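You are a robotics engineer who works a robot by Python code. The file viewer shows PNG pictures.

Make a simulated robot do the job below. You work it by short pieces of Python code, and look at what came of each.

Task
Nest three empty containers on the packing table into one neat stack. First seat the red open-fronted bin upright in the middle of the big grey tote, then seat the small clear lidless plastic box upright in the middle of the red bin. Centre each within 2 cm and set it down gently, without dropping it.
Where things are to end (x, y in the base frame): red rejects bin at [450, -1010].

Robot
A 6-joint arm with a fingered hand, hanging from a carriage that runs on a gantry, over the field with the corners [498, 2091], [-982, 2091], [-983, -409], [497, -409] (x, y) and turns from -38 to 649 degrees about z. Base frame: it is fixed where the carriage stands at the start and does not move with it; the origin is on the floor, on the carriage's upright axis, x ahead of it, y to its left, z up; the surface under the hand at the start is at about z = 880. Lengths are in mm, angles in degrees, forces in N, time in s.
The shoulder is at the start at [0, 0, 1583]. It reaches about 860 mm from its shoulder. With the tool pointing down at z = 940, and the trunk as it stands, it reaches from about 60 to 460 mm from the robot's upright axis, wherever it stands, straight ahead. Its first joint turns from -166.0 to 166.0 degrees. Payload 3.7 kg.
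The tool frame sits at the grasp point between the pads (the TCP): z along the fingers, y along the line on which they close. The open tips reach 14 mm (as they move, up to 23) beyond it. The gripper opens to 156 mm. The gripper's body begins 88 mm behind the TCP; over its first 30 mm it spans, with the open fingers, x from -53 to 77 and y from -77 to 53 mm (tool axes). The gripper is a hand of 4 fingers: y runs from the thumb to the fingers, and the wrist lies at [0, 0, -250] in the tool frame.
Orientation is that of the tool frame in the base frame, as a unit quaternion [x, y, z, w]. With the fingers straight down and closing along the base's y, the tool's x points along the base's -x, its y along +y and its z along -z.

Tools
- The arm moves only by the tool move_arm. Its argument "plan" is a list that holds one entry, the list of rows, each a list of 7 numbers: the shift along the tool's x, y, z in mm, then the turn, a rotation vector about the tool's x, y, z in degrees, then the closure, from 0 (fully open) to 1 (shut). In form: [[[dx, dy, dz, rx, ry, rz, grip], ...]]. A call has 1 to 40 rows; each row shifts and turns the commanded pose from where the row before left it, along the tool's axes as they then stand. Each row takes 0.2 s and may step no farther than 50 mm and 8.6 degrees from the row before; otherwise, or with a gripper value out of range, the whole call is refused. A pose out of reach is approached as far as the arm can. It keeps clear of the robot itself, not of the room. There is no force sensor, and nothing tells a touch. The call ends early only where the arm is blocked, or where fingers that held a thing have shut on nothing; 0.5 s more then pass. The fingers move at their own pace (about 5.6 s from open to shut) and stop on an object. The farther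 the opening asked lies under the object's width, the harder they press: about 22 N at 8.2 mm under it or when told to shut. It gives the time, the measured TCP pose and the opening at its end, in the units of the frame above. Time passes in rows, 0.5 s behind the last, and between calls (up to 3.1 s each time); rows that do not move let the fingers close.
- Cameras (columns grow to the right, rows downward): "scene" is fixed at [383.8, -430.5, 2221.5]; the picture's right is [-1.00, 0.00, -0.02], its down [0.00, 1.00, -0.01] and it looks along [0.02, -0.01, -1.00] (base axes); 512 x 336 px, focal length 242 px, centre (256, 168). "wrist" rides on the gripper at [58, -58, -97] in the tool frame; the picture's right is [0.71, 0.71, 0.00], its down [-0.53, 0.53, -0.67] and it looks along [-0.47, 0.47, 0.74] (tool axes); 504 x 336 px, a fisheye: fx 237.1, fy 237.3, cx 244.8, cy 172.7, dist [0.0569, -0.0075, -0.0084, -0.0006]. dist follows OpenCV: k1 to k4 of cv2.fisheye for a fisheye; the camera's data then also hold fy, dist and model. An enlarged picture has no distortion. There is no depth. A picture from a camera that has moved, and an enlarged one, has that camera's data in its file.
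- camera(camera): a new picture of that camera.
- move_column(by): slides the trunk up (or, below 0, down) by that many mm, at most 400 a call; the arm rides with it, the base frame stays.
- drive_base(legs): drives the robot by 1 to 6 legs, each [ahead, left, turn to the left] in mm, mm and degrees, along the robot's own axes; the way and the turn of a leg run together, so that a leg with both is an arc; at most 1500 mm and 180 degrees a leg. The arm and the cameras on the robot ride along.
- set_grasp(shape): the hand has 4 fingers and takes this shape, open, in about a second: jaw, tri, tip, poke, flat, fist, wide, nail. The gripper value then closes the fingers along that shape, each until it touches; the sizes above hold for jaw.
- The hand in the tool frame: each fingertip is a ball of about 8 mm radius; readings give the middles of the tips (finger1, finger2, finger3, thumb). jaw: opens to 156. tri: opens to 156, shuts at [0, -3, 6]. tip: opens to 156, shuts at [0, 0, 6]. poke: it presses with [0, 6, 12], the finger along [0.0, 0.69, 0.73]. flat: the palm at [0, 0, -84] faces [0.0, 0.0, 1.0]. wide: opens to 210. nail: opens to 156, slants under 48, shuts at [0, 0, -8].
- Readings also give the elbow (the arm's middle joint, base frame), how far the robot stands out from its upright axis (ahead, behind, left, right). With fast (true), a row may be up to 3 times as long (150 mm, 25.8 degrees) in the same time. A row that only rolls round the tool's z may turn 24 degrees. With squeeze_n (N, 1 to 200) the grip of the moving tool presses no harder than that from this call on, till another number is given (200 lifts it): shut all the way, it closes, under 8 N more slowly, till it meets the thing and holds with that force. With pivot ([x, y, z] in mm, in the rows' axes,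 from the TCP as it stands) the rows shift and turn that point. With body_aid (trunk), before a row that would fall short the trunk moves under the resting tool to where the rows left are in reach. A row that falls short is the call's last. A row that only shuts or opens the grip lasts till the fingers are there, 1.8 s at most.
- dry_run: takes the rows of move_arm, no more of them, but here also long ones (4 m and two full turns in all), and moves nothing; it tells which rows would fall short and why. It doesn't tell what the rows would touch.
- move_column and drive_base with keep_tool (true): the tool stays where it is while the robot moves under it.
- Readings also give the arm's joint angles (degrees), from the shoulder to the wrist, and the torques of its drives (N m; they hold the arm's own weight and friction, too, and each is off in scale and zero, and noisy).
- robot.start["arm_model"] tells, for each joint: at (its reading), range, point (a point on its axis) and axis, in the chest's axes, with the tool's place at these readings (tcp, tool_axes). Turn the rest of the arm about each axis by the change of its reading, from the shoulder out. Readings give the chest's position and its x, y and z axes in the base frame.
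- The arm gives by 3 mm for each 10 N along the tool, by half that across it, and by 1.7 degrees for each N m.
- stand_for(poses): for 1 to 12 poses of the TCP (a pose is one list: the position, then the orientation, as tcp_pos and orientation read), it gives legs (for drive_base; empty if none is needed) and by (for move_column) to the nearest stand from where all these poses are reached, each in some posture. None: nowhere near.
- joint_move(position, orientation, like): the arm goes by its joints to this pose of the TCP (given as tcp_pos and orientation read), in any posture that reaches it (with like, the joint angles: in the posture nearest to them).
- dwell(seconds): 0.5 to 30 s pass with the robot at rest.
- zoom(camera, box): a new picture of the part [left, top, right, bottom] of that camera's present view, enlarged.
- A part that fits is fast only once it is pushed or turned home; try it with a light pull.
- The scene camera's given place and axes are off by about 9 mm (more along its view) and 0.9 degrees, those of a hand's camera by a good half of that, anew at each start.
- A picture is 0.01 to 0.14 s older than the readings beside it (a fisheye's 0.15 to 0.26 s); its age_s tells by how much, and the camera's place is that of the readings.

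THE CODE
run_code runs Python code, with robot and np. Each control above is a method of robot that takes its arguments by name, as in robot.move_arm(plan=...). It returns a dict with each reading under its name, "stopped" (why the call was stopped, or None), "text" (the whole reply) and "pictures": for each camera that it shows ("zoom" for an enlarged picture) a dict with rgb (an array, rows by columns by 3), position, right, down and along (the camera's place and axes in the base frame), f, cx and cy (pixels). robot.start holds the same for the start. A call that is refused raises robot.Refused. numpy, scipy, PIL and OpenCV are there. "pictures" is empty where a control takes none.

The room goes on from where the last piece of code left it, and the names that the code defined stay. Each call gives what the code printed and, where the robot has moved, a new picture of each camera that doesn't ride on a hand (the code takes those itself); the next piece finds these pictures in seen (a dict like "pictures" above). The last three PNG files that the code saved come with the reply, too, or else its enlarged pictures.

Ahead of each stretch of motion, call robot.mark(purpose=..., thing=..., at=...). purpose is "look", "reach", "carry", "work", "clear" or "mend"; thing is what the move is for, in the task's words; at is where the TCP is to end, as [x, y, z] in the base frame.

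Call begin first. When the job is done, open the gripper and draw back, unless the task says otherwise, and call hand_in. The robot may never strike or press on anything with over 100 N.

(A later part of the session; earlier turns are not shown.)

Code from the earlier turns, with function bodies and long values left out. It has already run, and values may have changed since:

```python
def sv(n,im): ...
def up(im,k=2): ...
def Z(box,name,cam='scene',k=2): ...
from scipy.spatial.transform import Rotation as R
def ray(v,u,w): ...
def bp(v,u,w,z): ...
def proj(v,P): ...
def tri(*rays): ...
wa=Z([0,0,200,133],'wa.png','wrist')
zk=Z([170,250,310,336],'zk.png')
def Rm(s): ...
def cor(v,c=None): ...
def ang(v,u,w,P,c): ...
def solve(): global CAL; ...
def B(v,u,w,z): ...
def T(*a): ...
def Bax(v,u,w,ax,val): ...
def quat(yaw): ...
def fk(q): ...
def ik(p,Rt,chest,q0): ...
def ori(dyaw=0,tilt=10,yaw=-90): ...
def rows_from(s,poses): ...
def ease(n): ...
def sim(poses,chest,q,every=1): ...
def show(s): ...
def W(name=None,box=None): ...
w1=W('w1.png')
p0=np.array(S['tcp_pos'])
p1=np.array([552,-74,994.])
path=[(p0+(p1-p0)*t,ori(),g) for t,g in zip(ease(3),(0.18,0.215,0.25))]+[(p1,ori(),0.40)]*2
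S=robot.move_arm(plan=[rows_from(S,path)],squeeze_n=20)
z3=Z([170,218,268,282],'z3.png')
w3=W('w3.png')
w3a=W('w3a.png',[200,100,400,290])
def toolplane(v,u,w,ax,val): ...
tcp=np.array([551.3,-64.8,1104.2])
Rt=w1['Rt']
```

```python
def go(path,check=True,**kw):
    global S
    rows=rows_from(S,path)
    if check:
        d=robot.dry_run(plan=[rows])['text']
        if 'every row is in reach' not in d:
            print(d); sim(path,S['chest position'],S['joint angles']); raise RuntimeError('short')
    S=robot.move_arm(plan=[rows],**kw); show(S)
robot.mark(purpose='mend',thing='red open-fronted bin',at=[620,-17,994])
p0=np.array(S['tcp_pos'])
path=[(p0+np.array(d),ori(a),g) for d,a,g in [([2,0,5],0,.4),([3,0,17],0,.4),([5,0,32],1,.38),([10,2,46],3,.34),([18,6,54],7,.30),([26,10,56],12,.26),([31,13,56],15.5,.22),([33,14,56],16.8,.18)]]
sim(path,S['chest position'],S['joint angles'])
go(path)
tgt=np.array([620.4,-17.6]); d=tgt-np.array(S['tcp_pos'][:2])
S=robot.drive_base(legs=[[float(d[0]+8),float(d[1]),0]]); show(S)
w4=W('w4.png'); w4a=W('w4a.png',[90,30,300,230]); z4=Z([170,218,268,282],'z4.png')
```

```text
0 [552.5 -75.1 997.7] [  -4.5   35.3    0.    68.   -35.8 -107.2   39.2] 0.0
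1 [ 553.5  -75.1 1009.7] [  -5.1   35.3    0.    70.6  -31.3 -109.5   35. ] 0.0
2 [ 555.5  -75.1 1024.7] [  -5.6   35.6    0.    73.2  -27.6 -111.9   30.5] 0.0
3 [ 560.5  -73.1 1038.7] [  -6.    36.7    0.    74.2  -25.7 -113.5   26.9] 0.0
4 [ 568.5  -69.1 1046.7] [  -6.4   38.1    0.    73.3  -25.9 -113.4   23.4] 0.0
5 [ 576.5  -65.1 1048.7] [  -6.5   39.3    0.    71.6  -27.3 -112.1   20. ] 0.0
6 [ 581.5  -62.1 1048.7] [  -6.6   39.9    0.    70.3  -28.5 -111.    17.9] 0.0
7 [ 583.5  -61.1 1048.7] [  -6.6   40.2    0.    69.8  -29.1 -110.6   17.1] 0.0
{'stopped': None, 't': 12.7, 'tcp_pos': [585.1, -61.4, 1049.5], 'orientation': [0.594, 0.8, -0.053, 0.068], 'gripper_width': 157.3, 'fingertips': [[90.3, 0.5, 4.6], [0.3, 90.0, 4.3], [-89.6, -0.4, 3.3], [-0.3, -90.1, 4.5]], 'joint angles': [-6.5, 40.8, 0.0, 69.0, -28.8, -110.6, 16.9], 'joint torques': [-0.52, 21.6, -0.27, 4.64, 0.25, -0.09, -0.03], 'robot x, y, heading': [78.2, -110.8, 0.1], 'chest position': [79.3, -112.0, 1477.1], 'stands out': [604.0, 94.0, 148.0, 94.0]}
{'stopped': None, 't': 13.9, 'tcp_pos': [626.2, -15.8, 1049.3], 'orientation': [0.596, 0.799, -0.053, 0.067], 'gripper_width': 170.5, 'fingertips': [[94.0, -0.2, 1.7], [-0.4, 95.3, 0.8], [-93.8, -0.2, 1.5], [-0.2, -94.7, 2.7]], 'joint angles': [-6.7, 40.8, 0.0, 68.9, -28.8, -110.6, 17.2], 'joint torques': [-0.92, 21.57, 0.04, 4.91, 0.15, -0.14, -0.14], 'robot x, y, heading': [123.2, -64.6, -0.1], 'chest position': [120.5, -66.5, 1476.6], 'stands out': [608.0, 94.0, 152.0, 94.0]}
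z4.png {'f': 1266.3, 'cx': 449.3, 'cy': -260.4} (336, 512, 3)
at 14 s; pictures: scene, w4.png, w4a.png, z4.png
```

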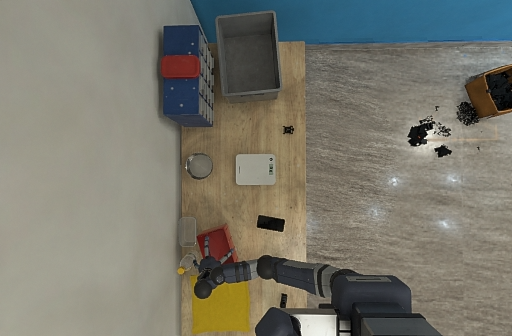

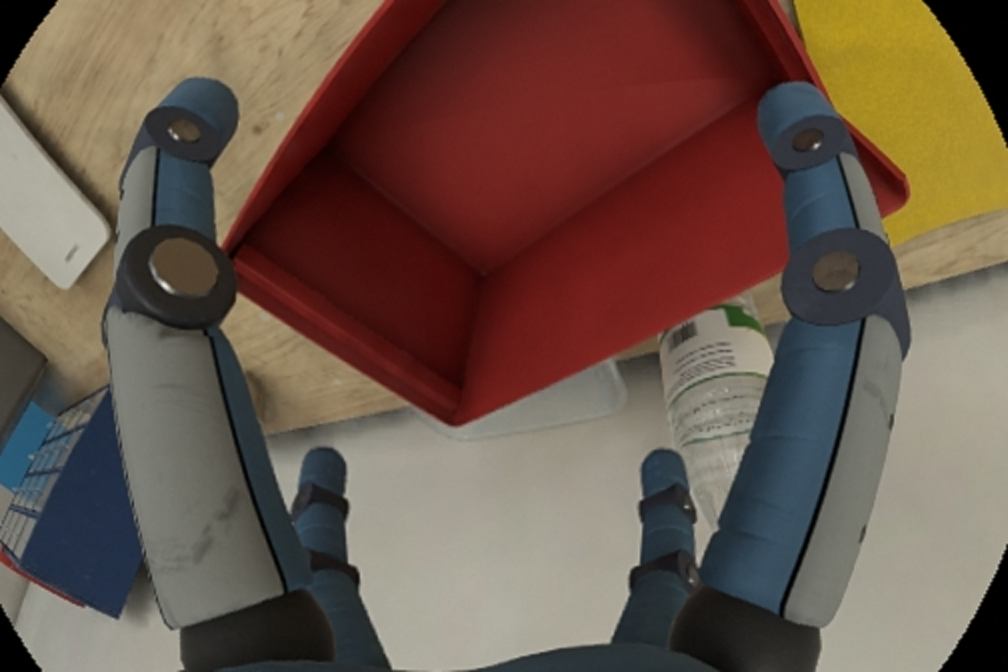

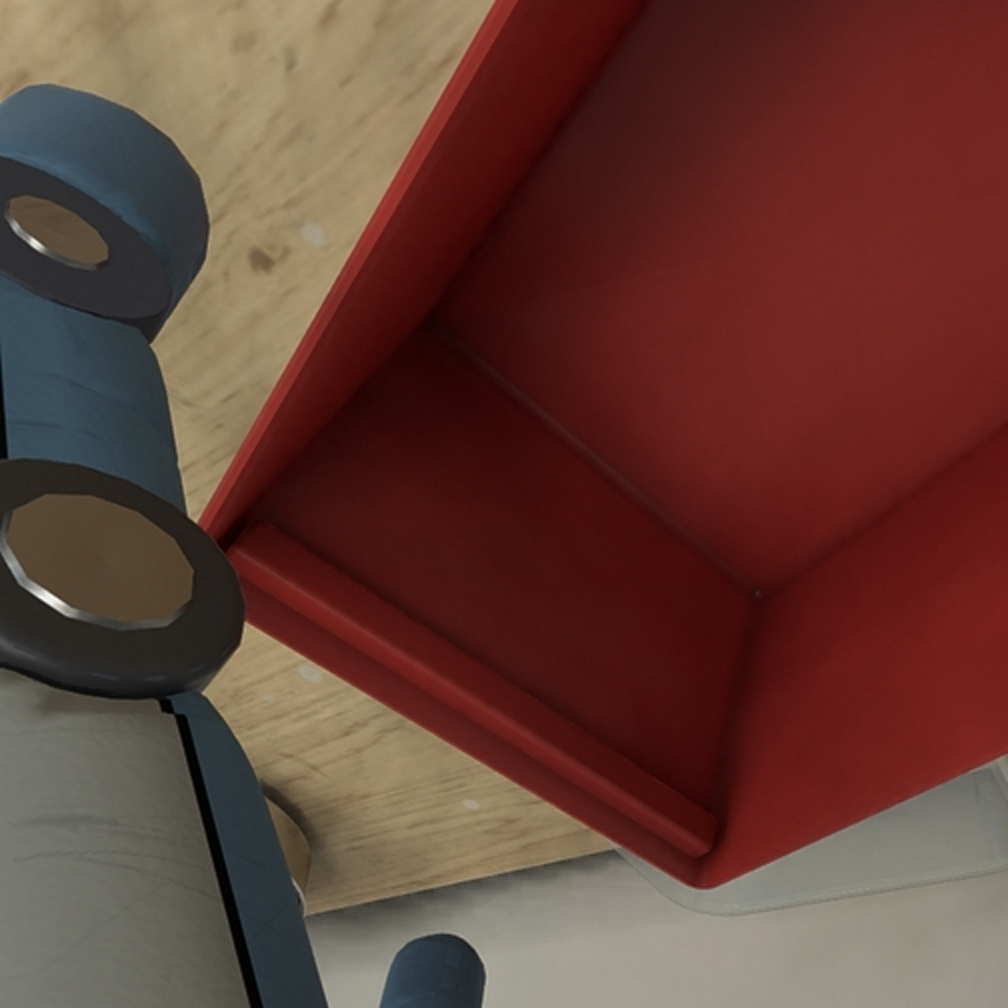

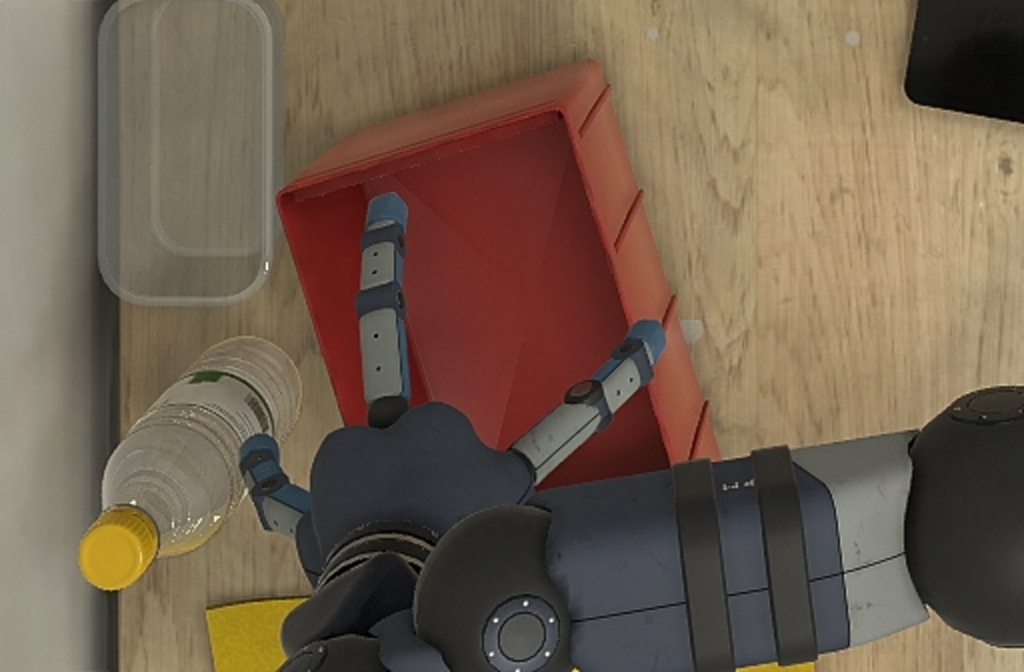

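```python
def loc(P,c,a):
    return R.from_euler('z',-a,degrees=True).apply(np.array(P)-np.r_[c,0])
c=[617.5,-8]
for z in (1004.5,1005.5):
  print([loc(B(w4a,u,w,z),c,16.8) for u,w in [(494,0),(200,520),(1007,753),(750,870),(250,624),(680,881)]])
  print([loc(B(w4,u,w,z),c,16.8) for u,w in [(780,272),(908,200)]])
print([loc(B(z3,u,w,1005),c,16.8) for u,w in [(567,101),(275,194),(415,654),(706,568)]])
print(T((z4,281,194),(w4a,703,888)))
tp=[np.array(S['tcp_pos'])+Rm(S)@np.array(t) for t in S['fingertips']]
print([2*proj(cor(z4),t) for t in tp])
sim([(np.array([621,-17,z]),ori(16.8),0) for z in (1030,1010,1000,994)],S['chest position'],S['joint angles'])
```

```text
[array([ -74.1,   13.4, 1004.5]), array([ -72.9, -101. , 1004.5]), array([  76.6,  -17.4, 1004.5]), array([  76.8,  -99.7, 1004.5]), array([ -55.1, -122.1, 1004.5]), array([  69.3, -120.9, 1004.5])]
[array([  75.7,   59. , 1004.5]), array([  74.1,  113.1, 1004.5])]
[array([ -74. ,   13.8, 1005.5]), array([ -72.8,  -99.7, 1005.5]), array([  75.6,  -16.8, 1005.5]), array([  75.8,  -98.4, 1005.5]), array([ -55.1, -120.7, 1005.5]), array([  68.4, -119.4, 1005.5])]
[array([  74.7,   59. , 1005.5]), array([  73.1,  112.8, 1005.5])]
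[array([ -75.4, -117.7, 1005. ]), array([  74.2, -115.5, 1005. ]), array([  73.2,  116.4, 1005. ]), array([ -74.4,  116.6, 1005. ])]
(array([ 719.4,  -96.9, 1006.9]), [1.1, 1.1])
[array([516.5, 570. ]), array([258.9, 450.1]), array([389.3, 212.5]), array([646.5, 335.2])]
0 [ 621  -17 1030] [  -5.9   39.3    0.    67.6  -33.7 -107.9   21.3] 0.0
1 [ 621  -17 1010] [  -4.3   41.     0.    60.3  -47.4 -103.3   34. ] 0.0
2 [ 621  -17 1000] [  -3.3   42.3    0.    56.3  -56.9 -101.2   42.7] 4.1
3 [621 -17 994] [  -3.1   41.6    0.    56.9  -56.7 -100.9   42.3] 7.7
at 14 s; pictures: none, as the robot has not moved
```

```python
p0=np.array(S['tcp_pos']); p1=np.array([621,-17.3,1030])
go([(p0+(p1-p0)*t,ori(16.8),0.18) for t in ease(3)])
S=robot.move_column(by=float(994-S['tcp_pos'][2])); show(S)
w5=W('w5.png')
S=robot.move_arm(plan=[[[0,0,0,0,0,0,1-155/210]]],squeeze_n=10); show(S)
w6=W('w6.png'); w6a=W('w6a.png',[80,30,190,140]); z6=Z([170,218,268,282],'z6.png')
```

```text
{'stopped': None, 't': 15.0, 'tcp_pos': [621.7, -16.9, 1029.7], 'orientation': [0.594, 0.8, -0.051, 0.07], 'gripper_width': 170.5, 'fingertips': [[94.0, -0.2, 1.7], [-0.4, 95.3, 0.8], [-93.8, -0.2, 1.5], [-0.2, -94.7, 2.7]], 'joint angles': [-6.0, 39.3, 0.0, 67.8, -33.6, -108.0, 21.2], 'joint torques': [-0.97, 22.42, -0.4, 4.86, 0.19, -0.21, -0.06], 'robot x, y, heading': [123.2, -64.5, -0.1], 'chest position': [120.5, -66.4, 1476.6], 'stands out': [603.0, 94.0, 151.0, 94.0]}
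{'stopped': None, 't': 16.0, 'tcp_pos': [622.4, -16.3, 995.5], 'orientation': [0.594, 0.8, -0.052, 0.07], 'gripper_width': 170.5, 'fingertips': [[94.0, -0.2, 1.7], [-0.4, 95.3, 0.8], [-93.8, -0.2, 1.5], [-0.2, -94.7, 2.7]], 'joint angles': [-6.0, 39.3, 0.0, 68.0, -33.2, -108.2, 20.8], 'joint torques': [-0.62, 21.85, -0.18, 4.54, 0.04, -0.08, -0.02], 'robot x, y, heading': [123.2, -64.5, -0.1], 'chest position': [120.7, -66.5, 1441.1], 'stands out': [603.0, 94.0, 150.0, 94.0]}
{'stopped': None, 't': 17.3, 'tcp_pos': [622.1, -16.5, 995.2], 'orientation': [0.594, 0.8, -0.052, 0.07], 'gripper_width': 155.3, 'fingertips': [[85.4, -0.4, 7.1], [0.5, 84.9, 7.0], [-85.6, -0.2, 7.2], [0.0, -86.1, 6.1]], 'joint angles': [-6.0, 39.3, 0.0, 67.9, -33.2, -108.1, 20.8], 'joint torques': [-0.79, 22.09, -0.04, 4.8, 0.14, -0.06, -0.03], 'robot x, y, heading': [123.2, -64.5, -0.1], 'chest position': [120.7, -66.5, 1441.2], 'stands out': [593.0, 94.0, 148.0, 94.0]}
z6.png {'f': 1266.3, 'cx': 449.3, 'cy': -260.4} (336, 512, 3)
at 17 s; pictures: scene, w6.png, w6a.png, z6.png
```

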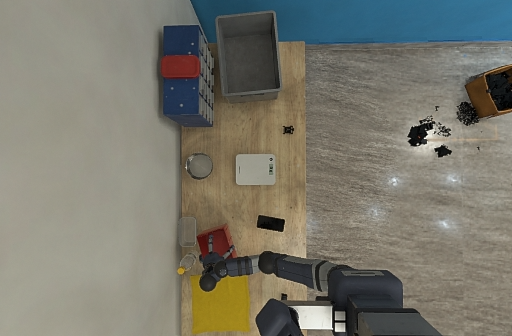

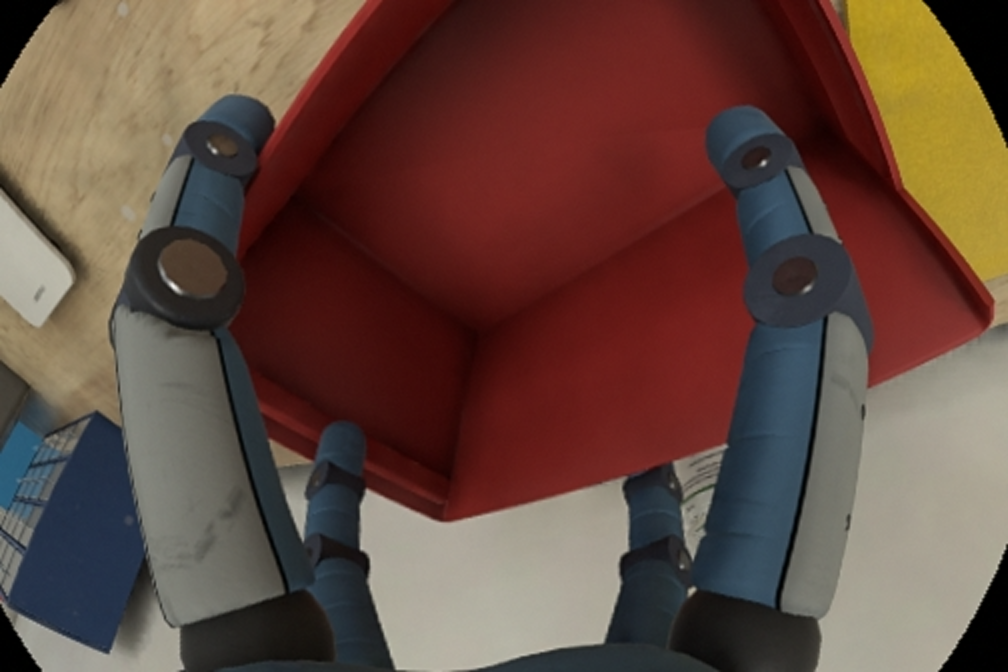

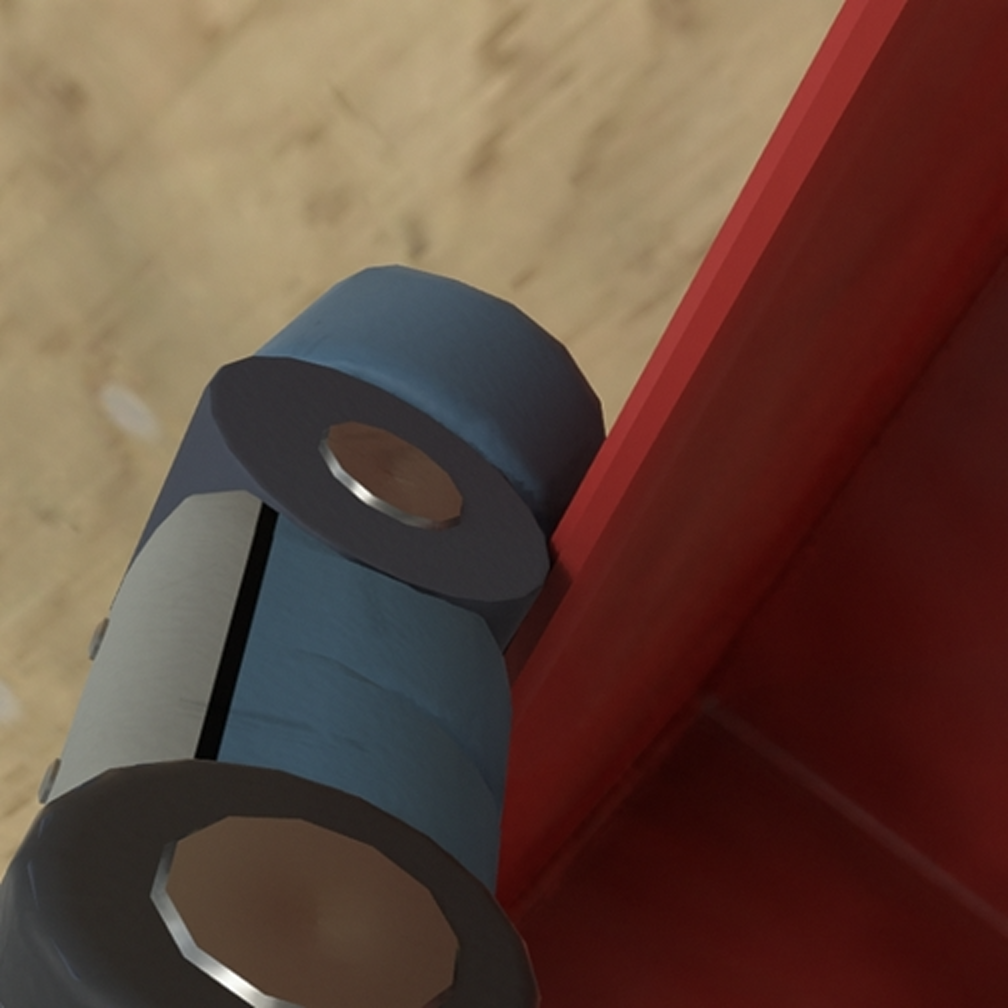

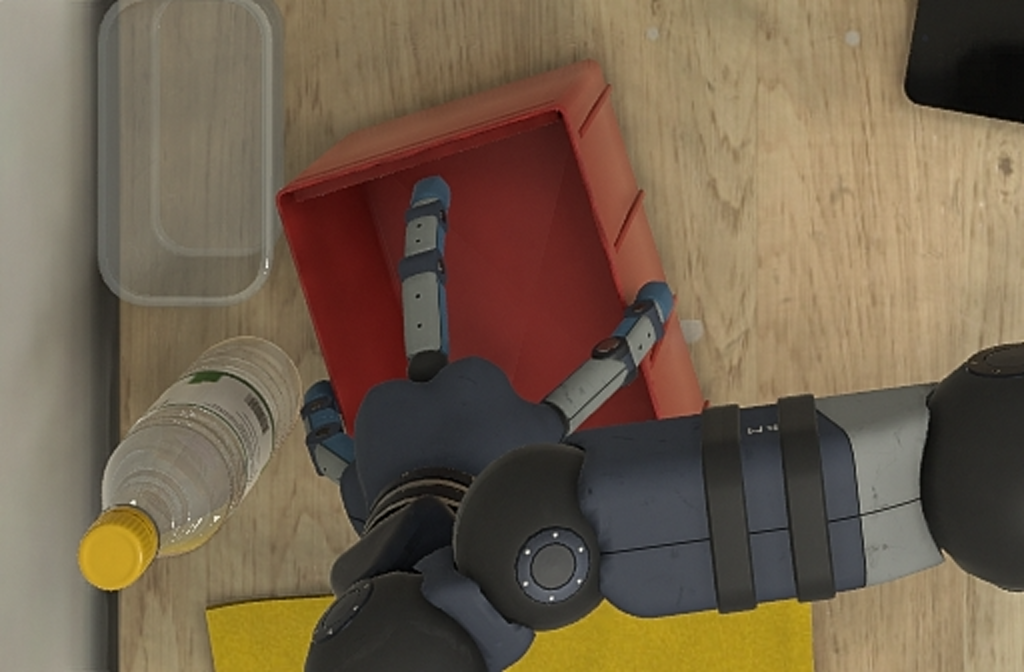

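```python
r=robot.camera(camera='wrist'); print(r['text'])
S=robot.move_arm(plan=[[[0,0,0,0,0,0,1-149/210]]]); show(S)
w7=W('w7.png'); w7a=W('w7a.png',[80,30,190,140]); z7=Z([170,218,268,282],'z7.png')
```

```text
taken
{'stopped': None, 't': 18.4, 'tcp_pos': [622.0, -16.5, 995.5], 'orientation': [0.593, 0.8, -0.053, 0.07], 'gripper_width': 146.8, 'fingertips': [[65.0, -0.4, 10.9], [0.0, 81.2, 8.0], [-65.3, 0.5, 11.6], [-0.3, -84.1, 6.9]], 'joint angles': [-6.0, 39.3, 0.0, 67.9, -33.1, -108.3, 20.7], 'joint torques': [-1.53, 22.18, -0.36, 4.68, 0.09, 0.14, 0.0], 'robot x, y, heading': [123.2, -64.5, -0.1], 'chest position': [120.6, -66.6, 1441.2], 'stands out': [590.0, 94.0, 148.0, 94.0]}
z7.png {'f': 1266.3, 'cx': 449.3, 'cy': -260.4} (336, 512, 3)
at 18 s; pictures: scene, w7.png, w7a.png, z7.png
```

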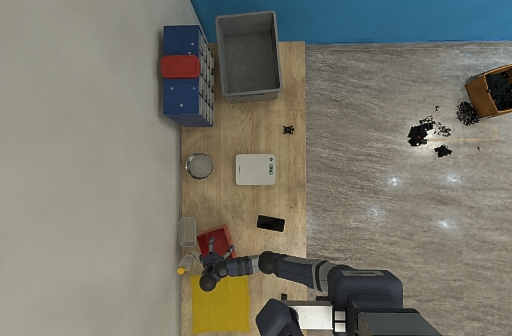

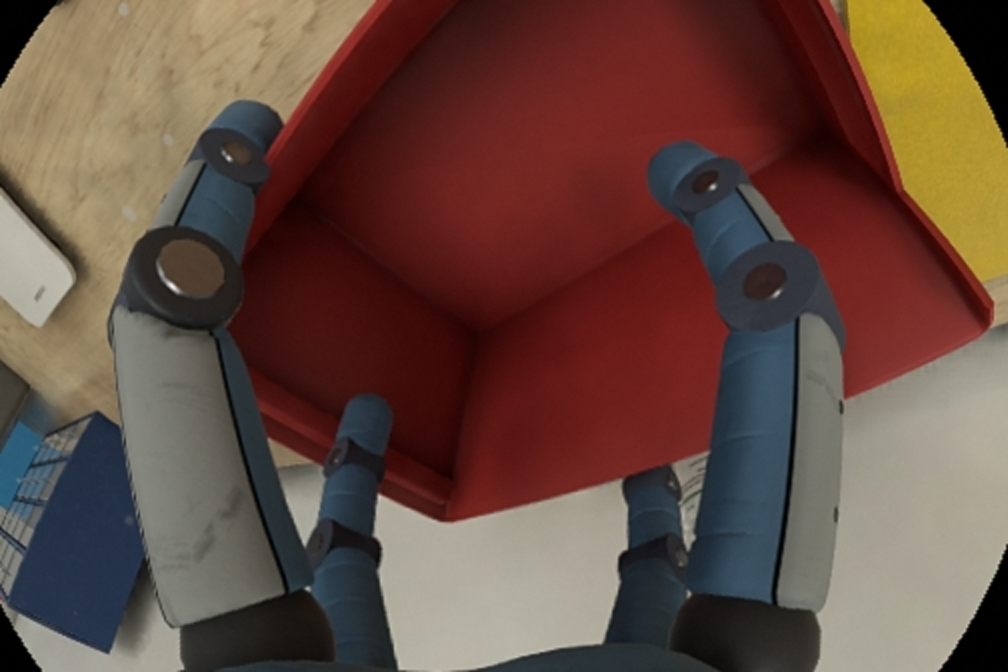

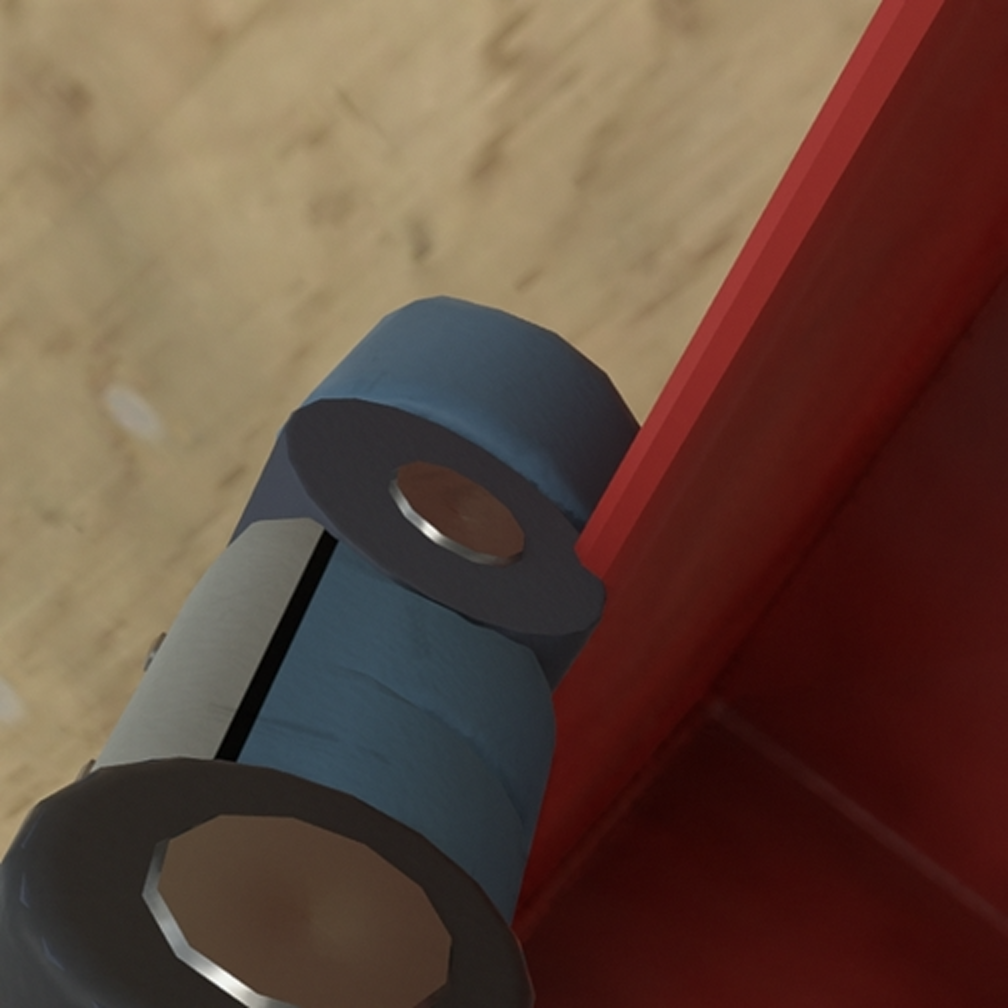

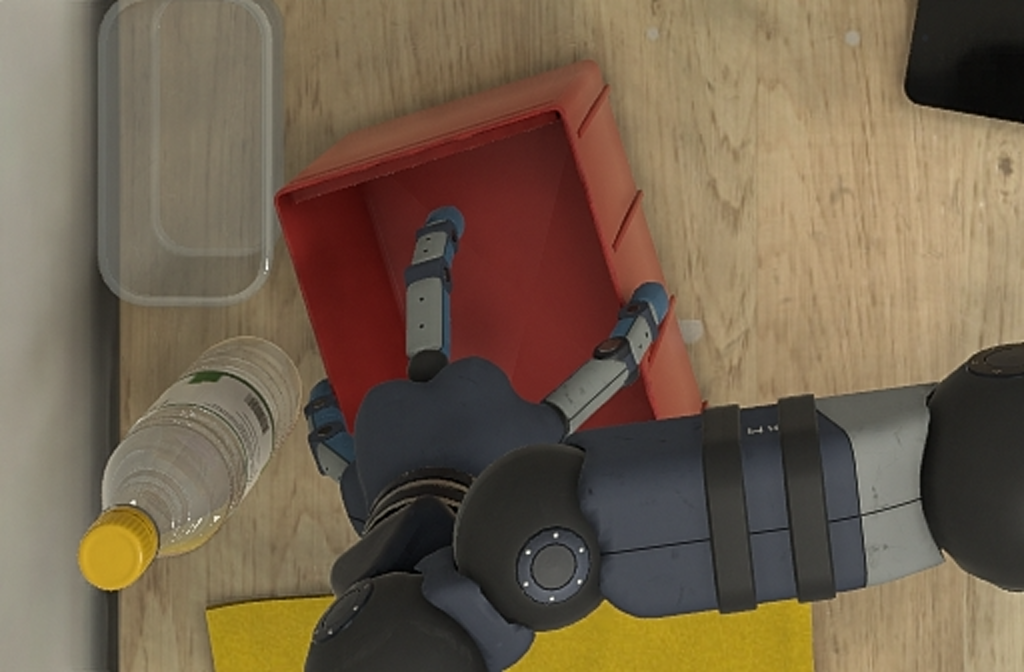

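```python
robot.mark(purpose='carry',thing='red open-fronted bin',at=[451,-1016,998])
GB=1-149/210
grasp=dict(S)
p0=np.array(S['tcp_pos']); p1=p0+[0,0,40]
go([(p0+(p1-p0)*t,ori(16.8),GB) for t in ease(5)])
w8=W('w8.png'); z8=Z([170,218,268,282],'z8.png')
```

```text
{'stopped': 'stopped in row 5: the held thing left the tool; the commanded pose is now the measured one', 't': 19.8, 'tcp_pos': [623.8, -16.4, 1034.8], 'orientation': [0.593, 0.8, -0.051, 0.071], 'gripper_width': 144.7, 'fingertips': [[81.1, 1.3, 7.7], [-0.3, 81.5, 6.5], [-81.9, 0.0, 7.4], [-0.2, -81.8, 6.7]], 'joint angles': [-7.3, 40.3, 0.0, 74.4, -23.9, -114.9, 12.1], 'joint torques': [-0.34, 22.05, 0.07, 4.33, 0.1, -0.18, -0.05], 'robot x, y, heading': [123.2, -64.5, -0.1], 'chest position': [120.8, -66.5, 1441.2], 'stands out': [592.0, 94.0, 147.0, 94.0]}
z8.png {'f': 1266.3, 'cx': 449.3, 'cy': -260.4} (336, 512, 3)
at 20 s; pictures: scene, w8.png, z8.png
```

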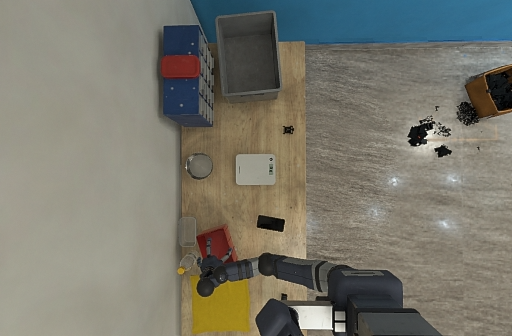

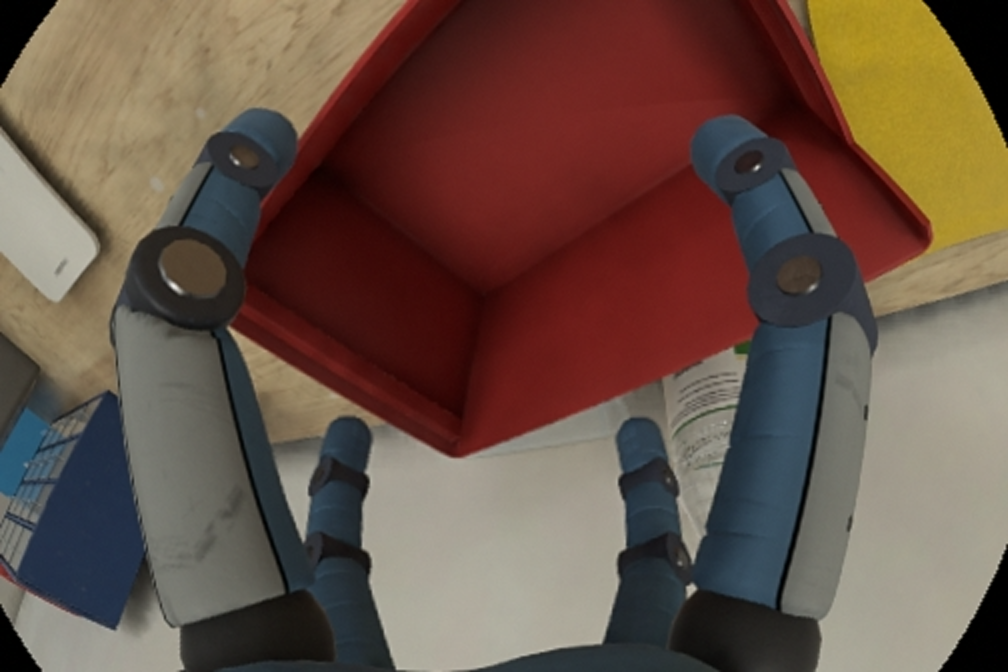

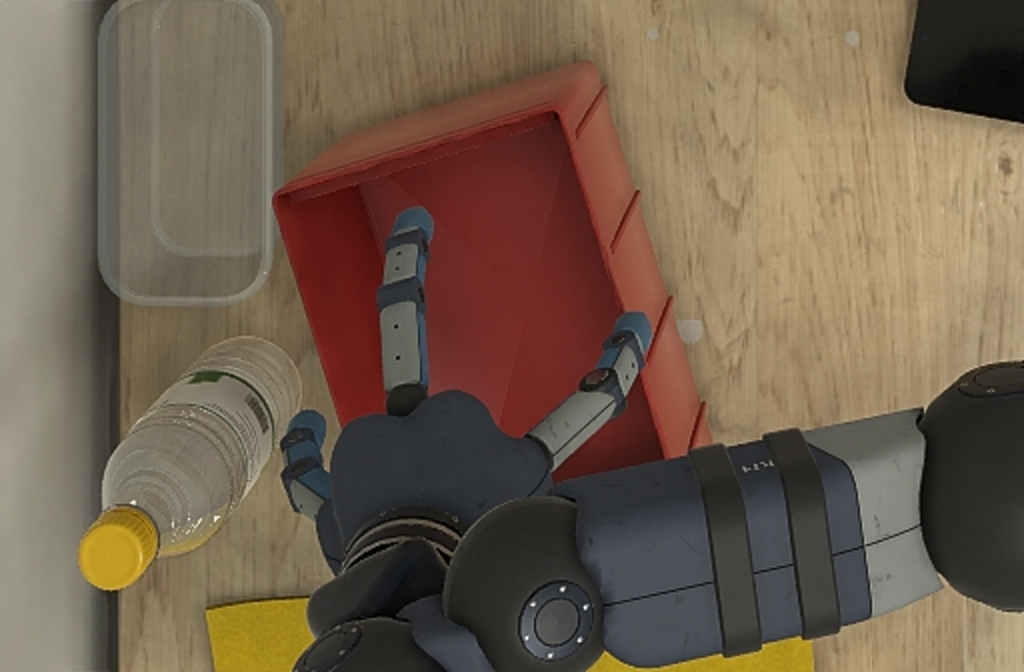

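```python
robot.mark(purpose='mend',thing='red open-fronted bin',at=[622,-17,994])
p0=np.array(S['tcp_pos']); p1=np.array([622,-17,994.])
go([(p0,Rm(S),0.21)]+[(p0+(p1-p0)*t,ori(16.8),0.21) for t in ease(5)])
w9=W('w9.png')
S=robot.move_arm(plan=[[[0,0,0,0,0,0,1-150/210]]],squeeze_n=12); show(S)
GB=1-141/210
S=robot.move_arm(plan=[[[0,0,0,0,0,0,1-145.5/210],[0,0,0,0,0,0,1-145.5/210],[0,0,0,0,0,0,GB],[0,0,0,0,0,0,GB]]]); show(S)
w7=W('w7.png'); w7a=W('w7a.png',[80,30,190,140]); z7=Z([170,218,268,282],'z7.png')
```

```text
{'stopped': None, 't': 22.1, 'tcp_pos': [620.2, -16.9, 992.9], 'orientation': [0.594, 0.8, -0.051, 0.071], 'gripper_width': 164.6, 'fingertips': [[91.4, 0.0, 2.3], [0.0, 90.9, 2.7], [-91.5, 0.4, 4.0], [-0.1, -90.6, 2.8]], 'joint angles': [-6.0, 39.1, 0.0, 67.8, -33.8, -107.8, 21.5], 'joint torques': [-0.4, 21.24, -0.08, 4.71, 0.05, -0.07, 0.02], 'robot x, y, heading': [123.2, -64.5, -0.1], 'chest position': [120.7, -66.5, 1441.2], 'stands out': [598.0, 94.0, 149.0, 94.0]}
{'stopped': None, 't': 23.6, 'tcp_pos': [620.2, -17.0, 993.4], 'orientation': [0.594, 0.8, -0.051, 0.071], 'gripper_width': 146.3, 'fingertips': [[66.6, -0.8, 10.6], [-0.2, 82.7, 7.7], [-64.4, 0.4, 10.0], [0.2, -83.1, 6.7]], 'joint angles': [-6.0, 39.1, 0.0, 67.9, -33.6, -107.9, 21.3], 'joint torques': [-0.6, 20.49, -0.18, 4.88, 0.14, -0.11, -0.02], 'robot x, y, heading': [123.2, -64.5, -0.1], 'chest position': [120.7, -66.5, 1441.2], 'stands out': [590.0, 94.0, 148.0, 94.0]}
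{'stopped': None, 't': 25.1, 'tcp_pos': [620.0, -17.2, 992.8], 'orientation': [0.594, 0.8, -0.051, 0.071], 'gripper_width': 139.1, 'fingertips': [[73.3, 0.8, 7.8], [-0.1, 82.6, 5.7], [-71.4, -0.1, 7.7], [0.0, -81.7, 6.6]], 'joint angles': [-6.0, 39.0, 0.0, 68.0, -33.7, -107.8, 21.3], 'joint torques': [-0.93, 22.7, -0.38, 4.53, 0.17, -0.02, -0.02], 'robot x, y, heading': [123.2, -64.5, -0.1], 'chest position': [120.6, -66.6, 1441.2], 'stands out': [591.0, 94.0, 148.0, 94.0]}
z7.png {'f': 1266.3, 'cx': 449.3, 'cy': -260.4} (336, 512, 3)
at 25 s; pictures: scene, w7.png, w7a.png, z7.png
```

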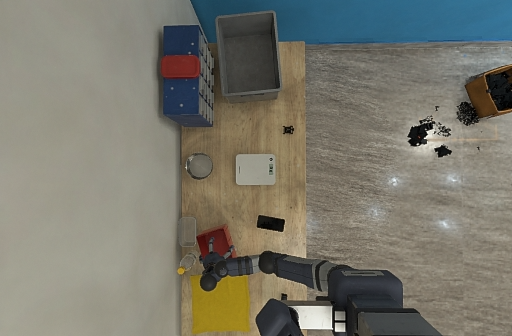

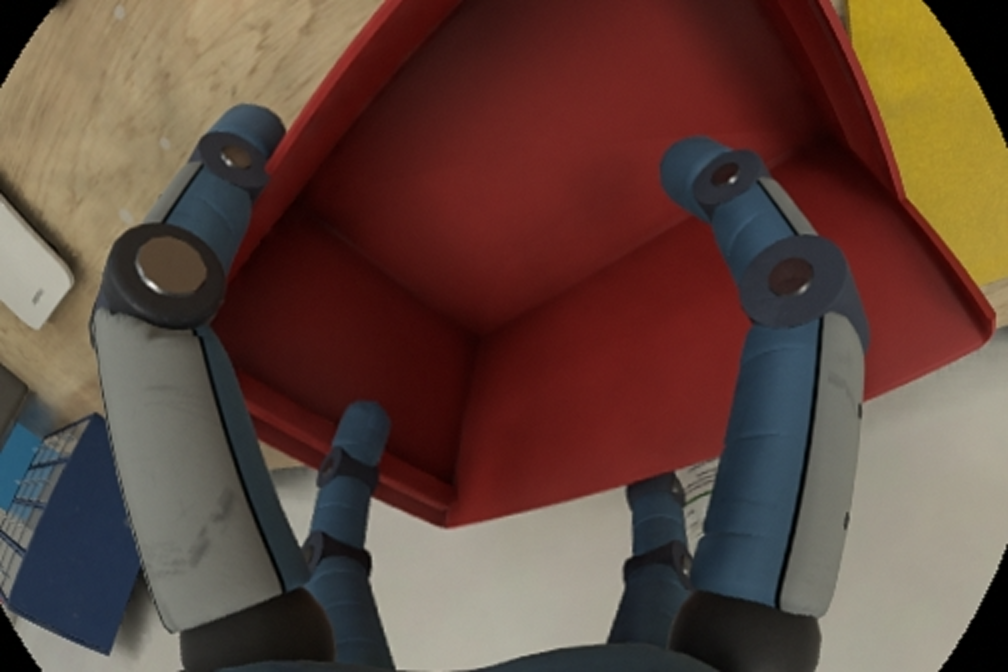

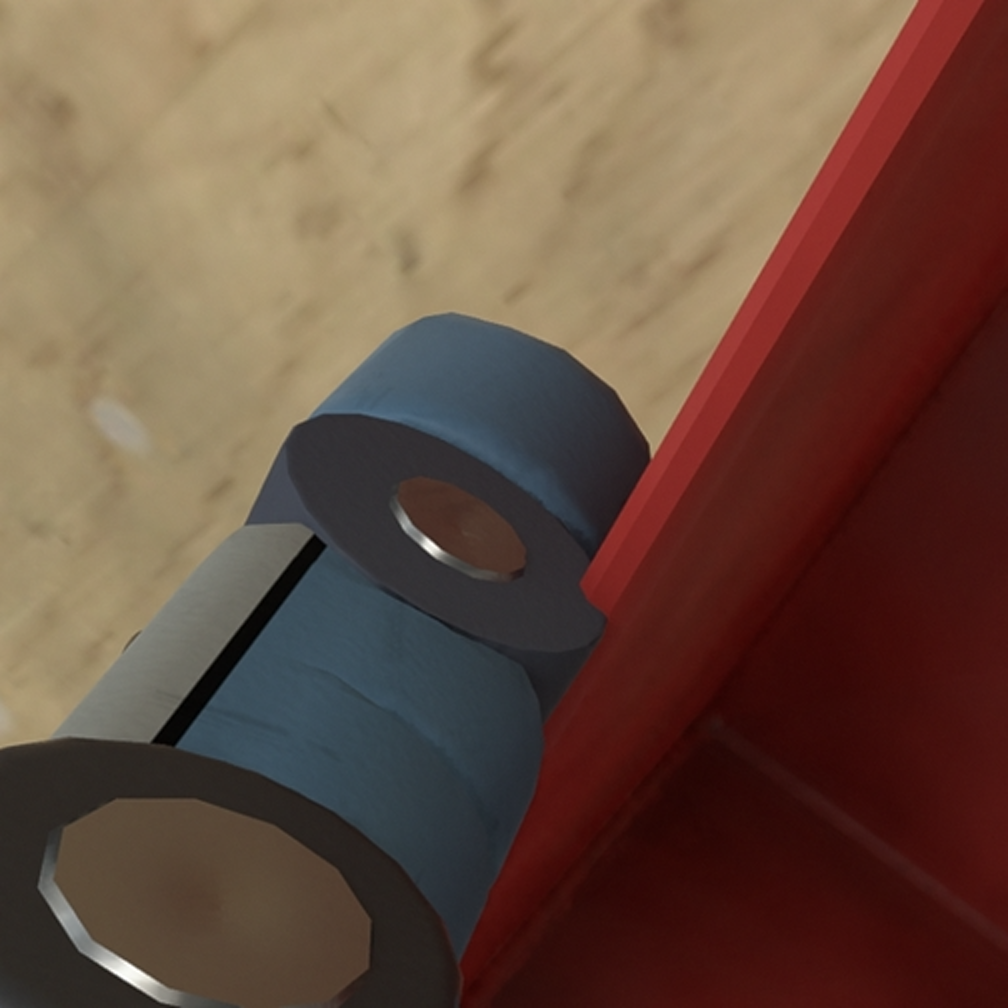

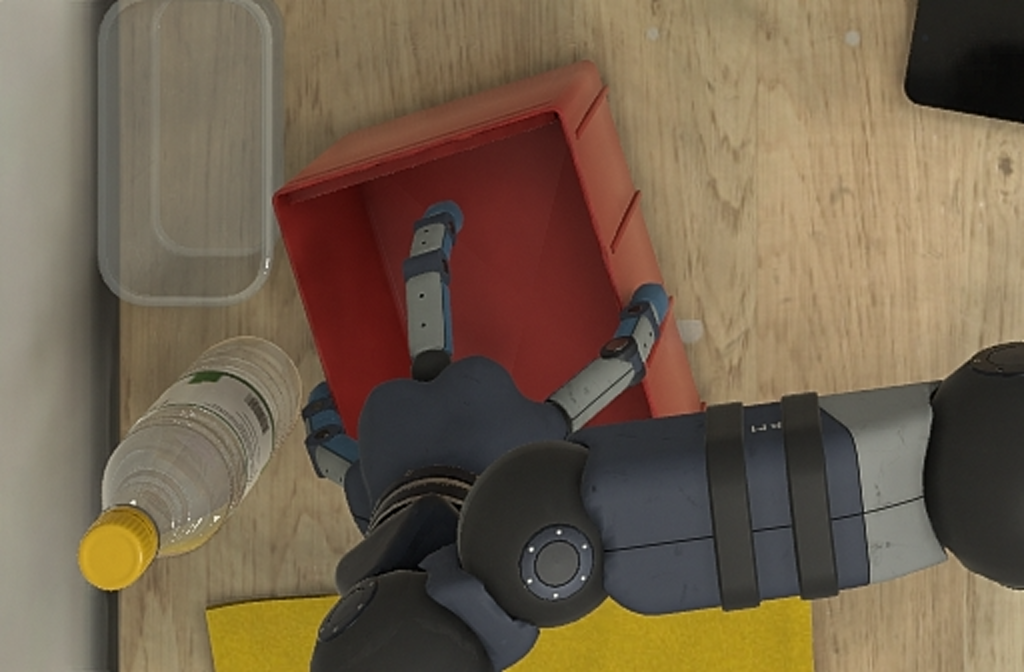

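```python
for i in range(2):
    S=robot.dwell(seconds=0.5); print(S['t'],S['gripper_width'],S['fingertips'],S['tcp_pos'],S['joint torques'])
print(S['text'])
w7=W('w7.png')
```

```text
25.6 143.4 [[75.9, 0.5, 6.8], [-0.1, 82.6, 5.7], [-75.7, 0.0, 6.4], [0.0, -81.7, 6.6]] [620.5, -17.0, 993.2] [-1.32, 21.99, -0.05, 4.76, 0.19, -0.19, -0.04]
26.1 139.2 [[66.8, -0.1, 9.1], [0.4, 81.8, 5.8], [-66.5, 0.6, 9.0], [0.0, -81.0, 6.4]] [620.1, -17.1, 993.1] [-1.14, 21.39, -0.47, 5.29, 0.17, -0.09, -0.03]
t: 26.1
tcp_pos: [620.1, -17.1, 993.1]
orientation: [0.594, 0.8, -0.051, 0.071]
gripper_width: 139.2
shape: wide
fingertips: [[66.8, -0.1, 9.1], [0.4, 81.8, 5.8], [-66.5, 0.6, 9.0], [0.0, -81.0, 6.4]]
joint angles: [-6.0, 39.1, 0.0, 67.8, -33.7, -107.9, 21.3]
joint torques: [-1.14, 21.39, -0.47, 5.29, 0.17, -0.09, -0.03]
elbow: [362.1, -42.7, 1201.0]
trunk travel left (down, up): [-507.0, 172.0]
robot x, y, heading: [123.2, -64.5, -0.1]
stands out: [591.0, 94.0, 148.0, 94.0]
chest position: [120.7, -66.5, 1441.2]
chest axes: [[1.0, 0.0, 0.0], [0.0, 1.0, 0.0], [0.0, 0.0, 1.0]]
at 26 s; pictures: scene, w7.png
```

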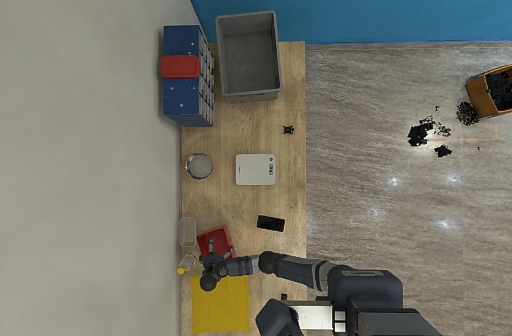

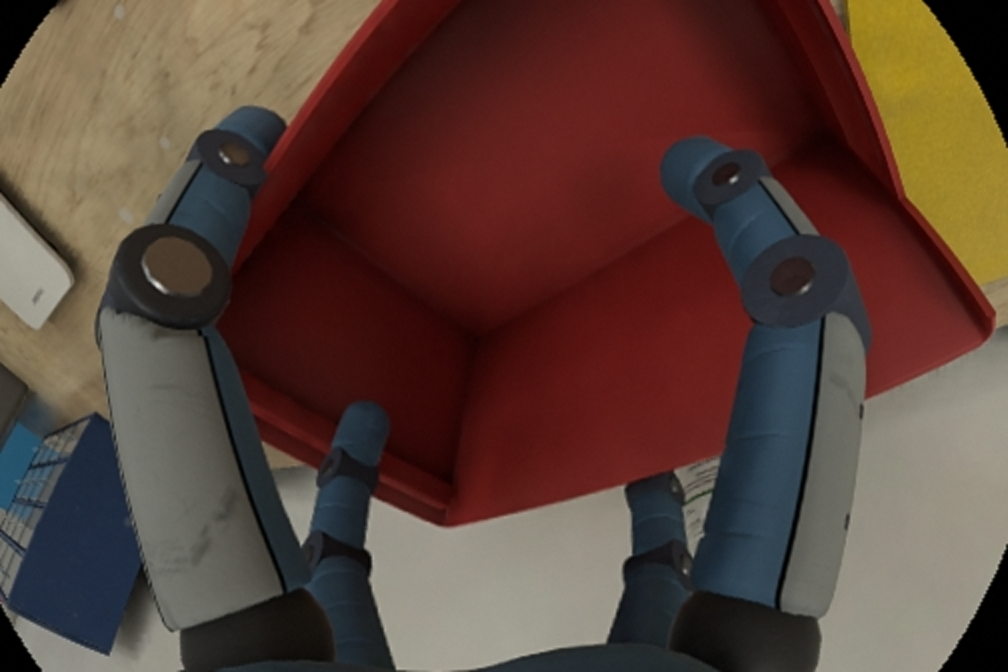

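```python
GB=1-134/210
S=robot.move_arm(plan=[[[0,0,0,0,0,0,GB]]],squeeze_n=7); print(S['t'],S['gripper_width'],S['fingertips'],S['tcp_pos'],S['stopped'])
for i in range(3):
    S=robot.dwell(seconds=0.5); print(S['t'],S['gripper_width'],S['fingertips'],S['tcp_pos'],S['joint torques'])
w7=W('w7.png'); w7a=W('w7a.png',[80,30,190,140])
```

```text
26.8 139.8 [[66.8, -0.1, 9.1], [0.4, 81.8, 5.8], [-63.7, -0.4, 9.5], [0.0, -81.0, 6.4]] [620.1, -17.0, 993.4] None
27.3 138.8 [[66.8, -0.1, 9.1], [0.4, 81.8, 5.8], [-63.7, -0.4, 9.5], [0.0, -81.0, 6.4]] [619.9, -17.1, 993.4] [-1.3, 21.69, -0.35, 4.62, 0.17, 0.19, -0.01]
27.8 138.8 [[66.8, -0.1, 9.1], [0.4, 81.8, 5.8], [-63.7, -0.4, 9.5], [0.0, -81.0, 6.4]] [620.0, -17.1, 993.4] [-1.12, 21.46, -0.19, 4.42, 0.14, 0.14, -0.05]
28.3 138.8 [[66.8, -0.1, 9.1], [0.4, 81.8, 5.8], [-63.7, -0.4, 9.5], [0.0, -81.0, 6.4]] [620.0, -17.1, 993.4] [-1.26, 21.25, -0.13, 4.83, 0.05, 0.18, -0.04]
at 28 s; pictures: scene, w7.png, w7a.png
```

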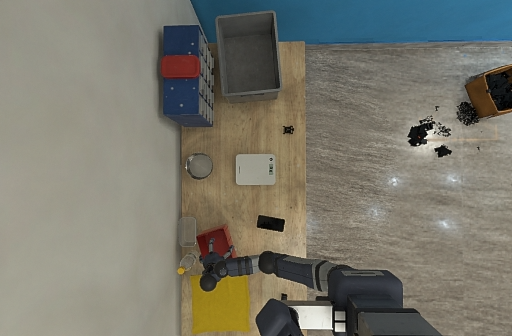

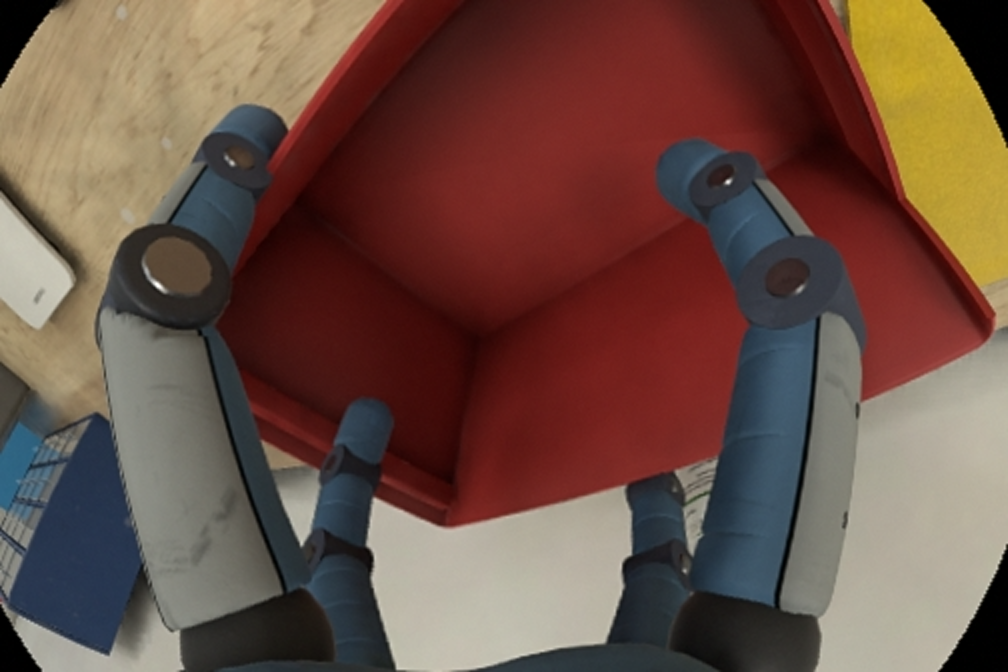

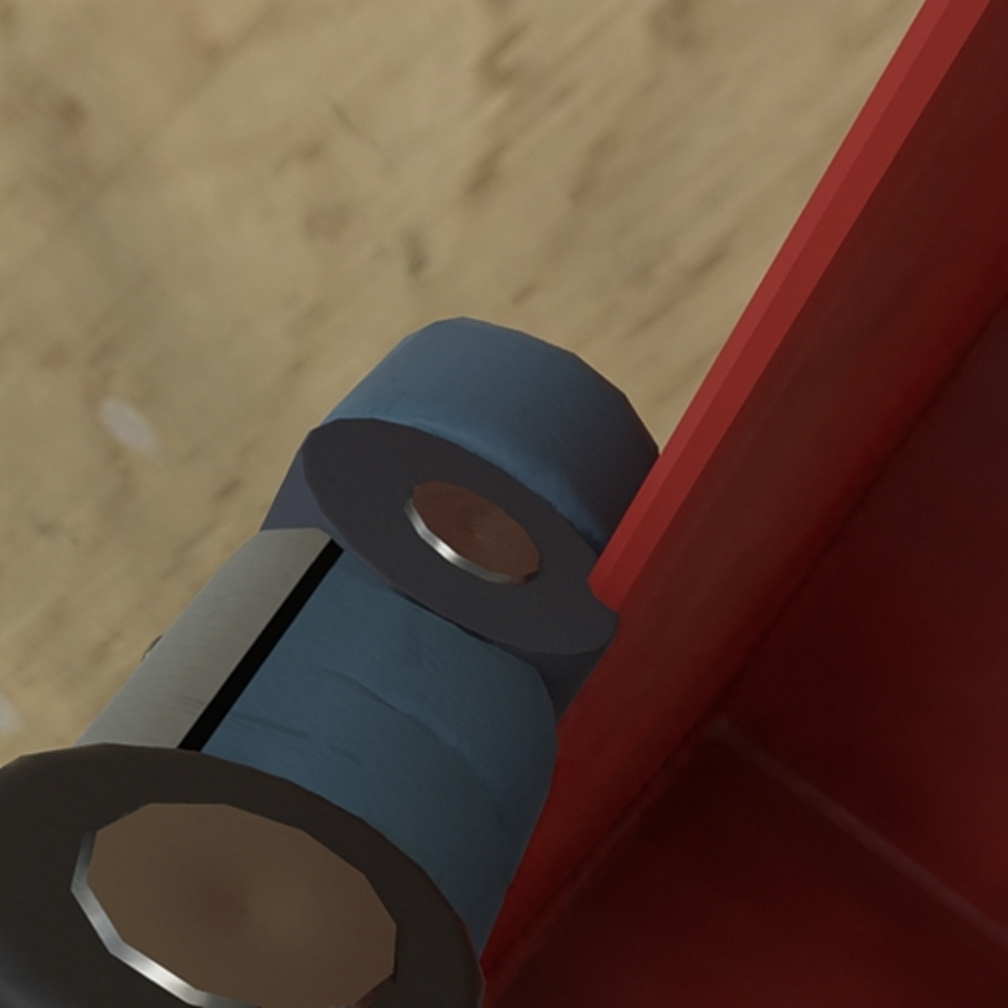

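```python
robot.mark(purpose='carry',thing='red open-fronted bin',at=[451,-1016,997])
grasp=dict(S)
p0=np.array(S['tcp_pos']); p1=p0+[0,0,18]
go([(p0+(p1-p0)*t,Rm(S),GB) for t in ease(5)])
w8=W('w8.png'); w8a=W('w8a.png',[80,30,190,140]); z8=Z([170,218,268,282],'z8.png')
```

```text
{'stopped': None, 't': 29.6, 'tcp_pos': [620.5, -16.2, 1012.1], 'orientation': [0.594, 0.8, -0.051, 0.071], 'gripper_width': 138.7, 'fingertips': [[66.8, -0.1, 9.1], [-0.2, 82.7, 5.5], [-63.7, -0.4, 9.5], [0.0, -81.0, 6.4]], 'joint angles': [-6.8, 39.2, 0.0, 71.9, -27.7, -111.5, 15.7], 'joint torques': [-1.1, 23.22, 0.04, 5.16, -0.04, -0.21, 0.0], 'robot x, y, heading': [123.2, -64.5, -0.1], 'chest position': [120.5, -66.5, 1441.2], 'stands out': [590.0, 94.0, 148.0, 94.0]}
z8.png {'f': 1266.3, 'cx': 449.3, 'cy': -260.4} (336, 512, 3)
at 30 s; pictures: scene, w8.png, w8a.png, z8.png
```

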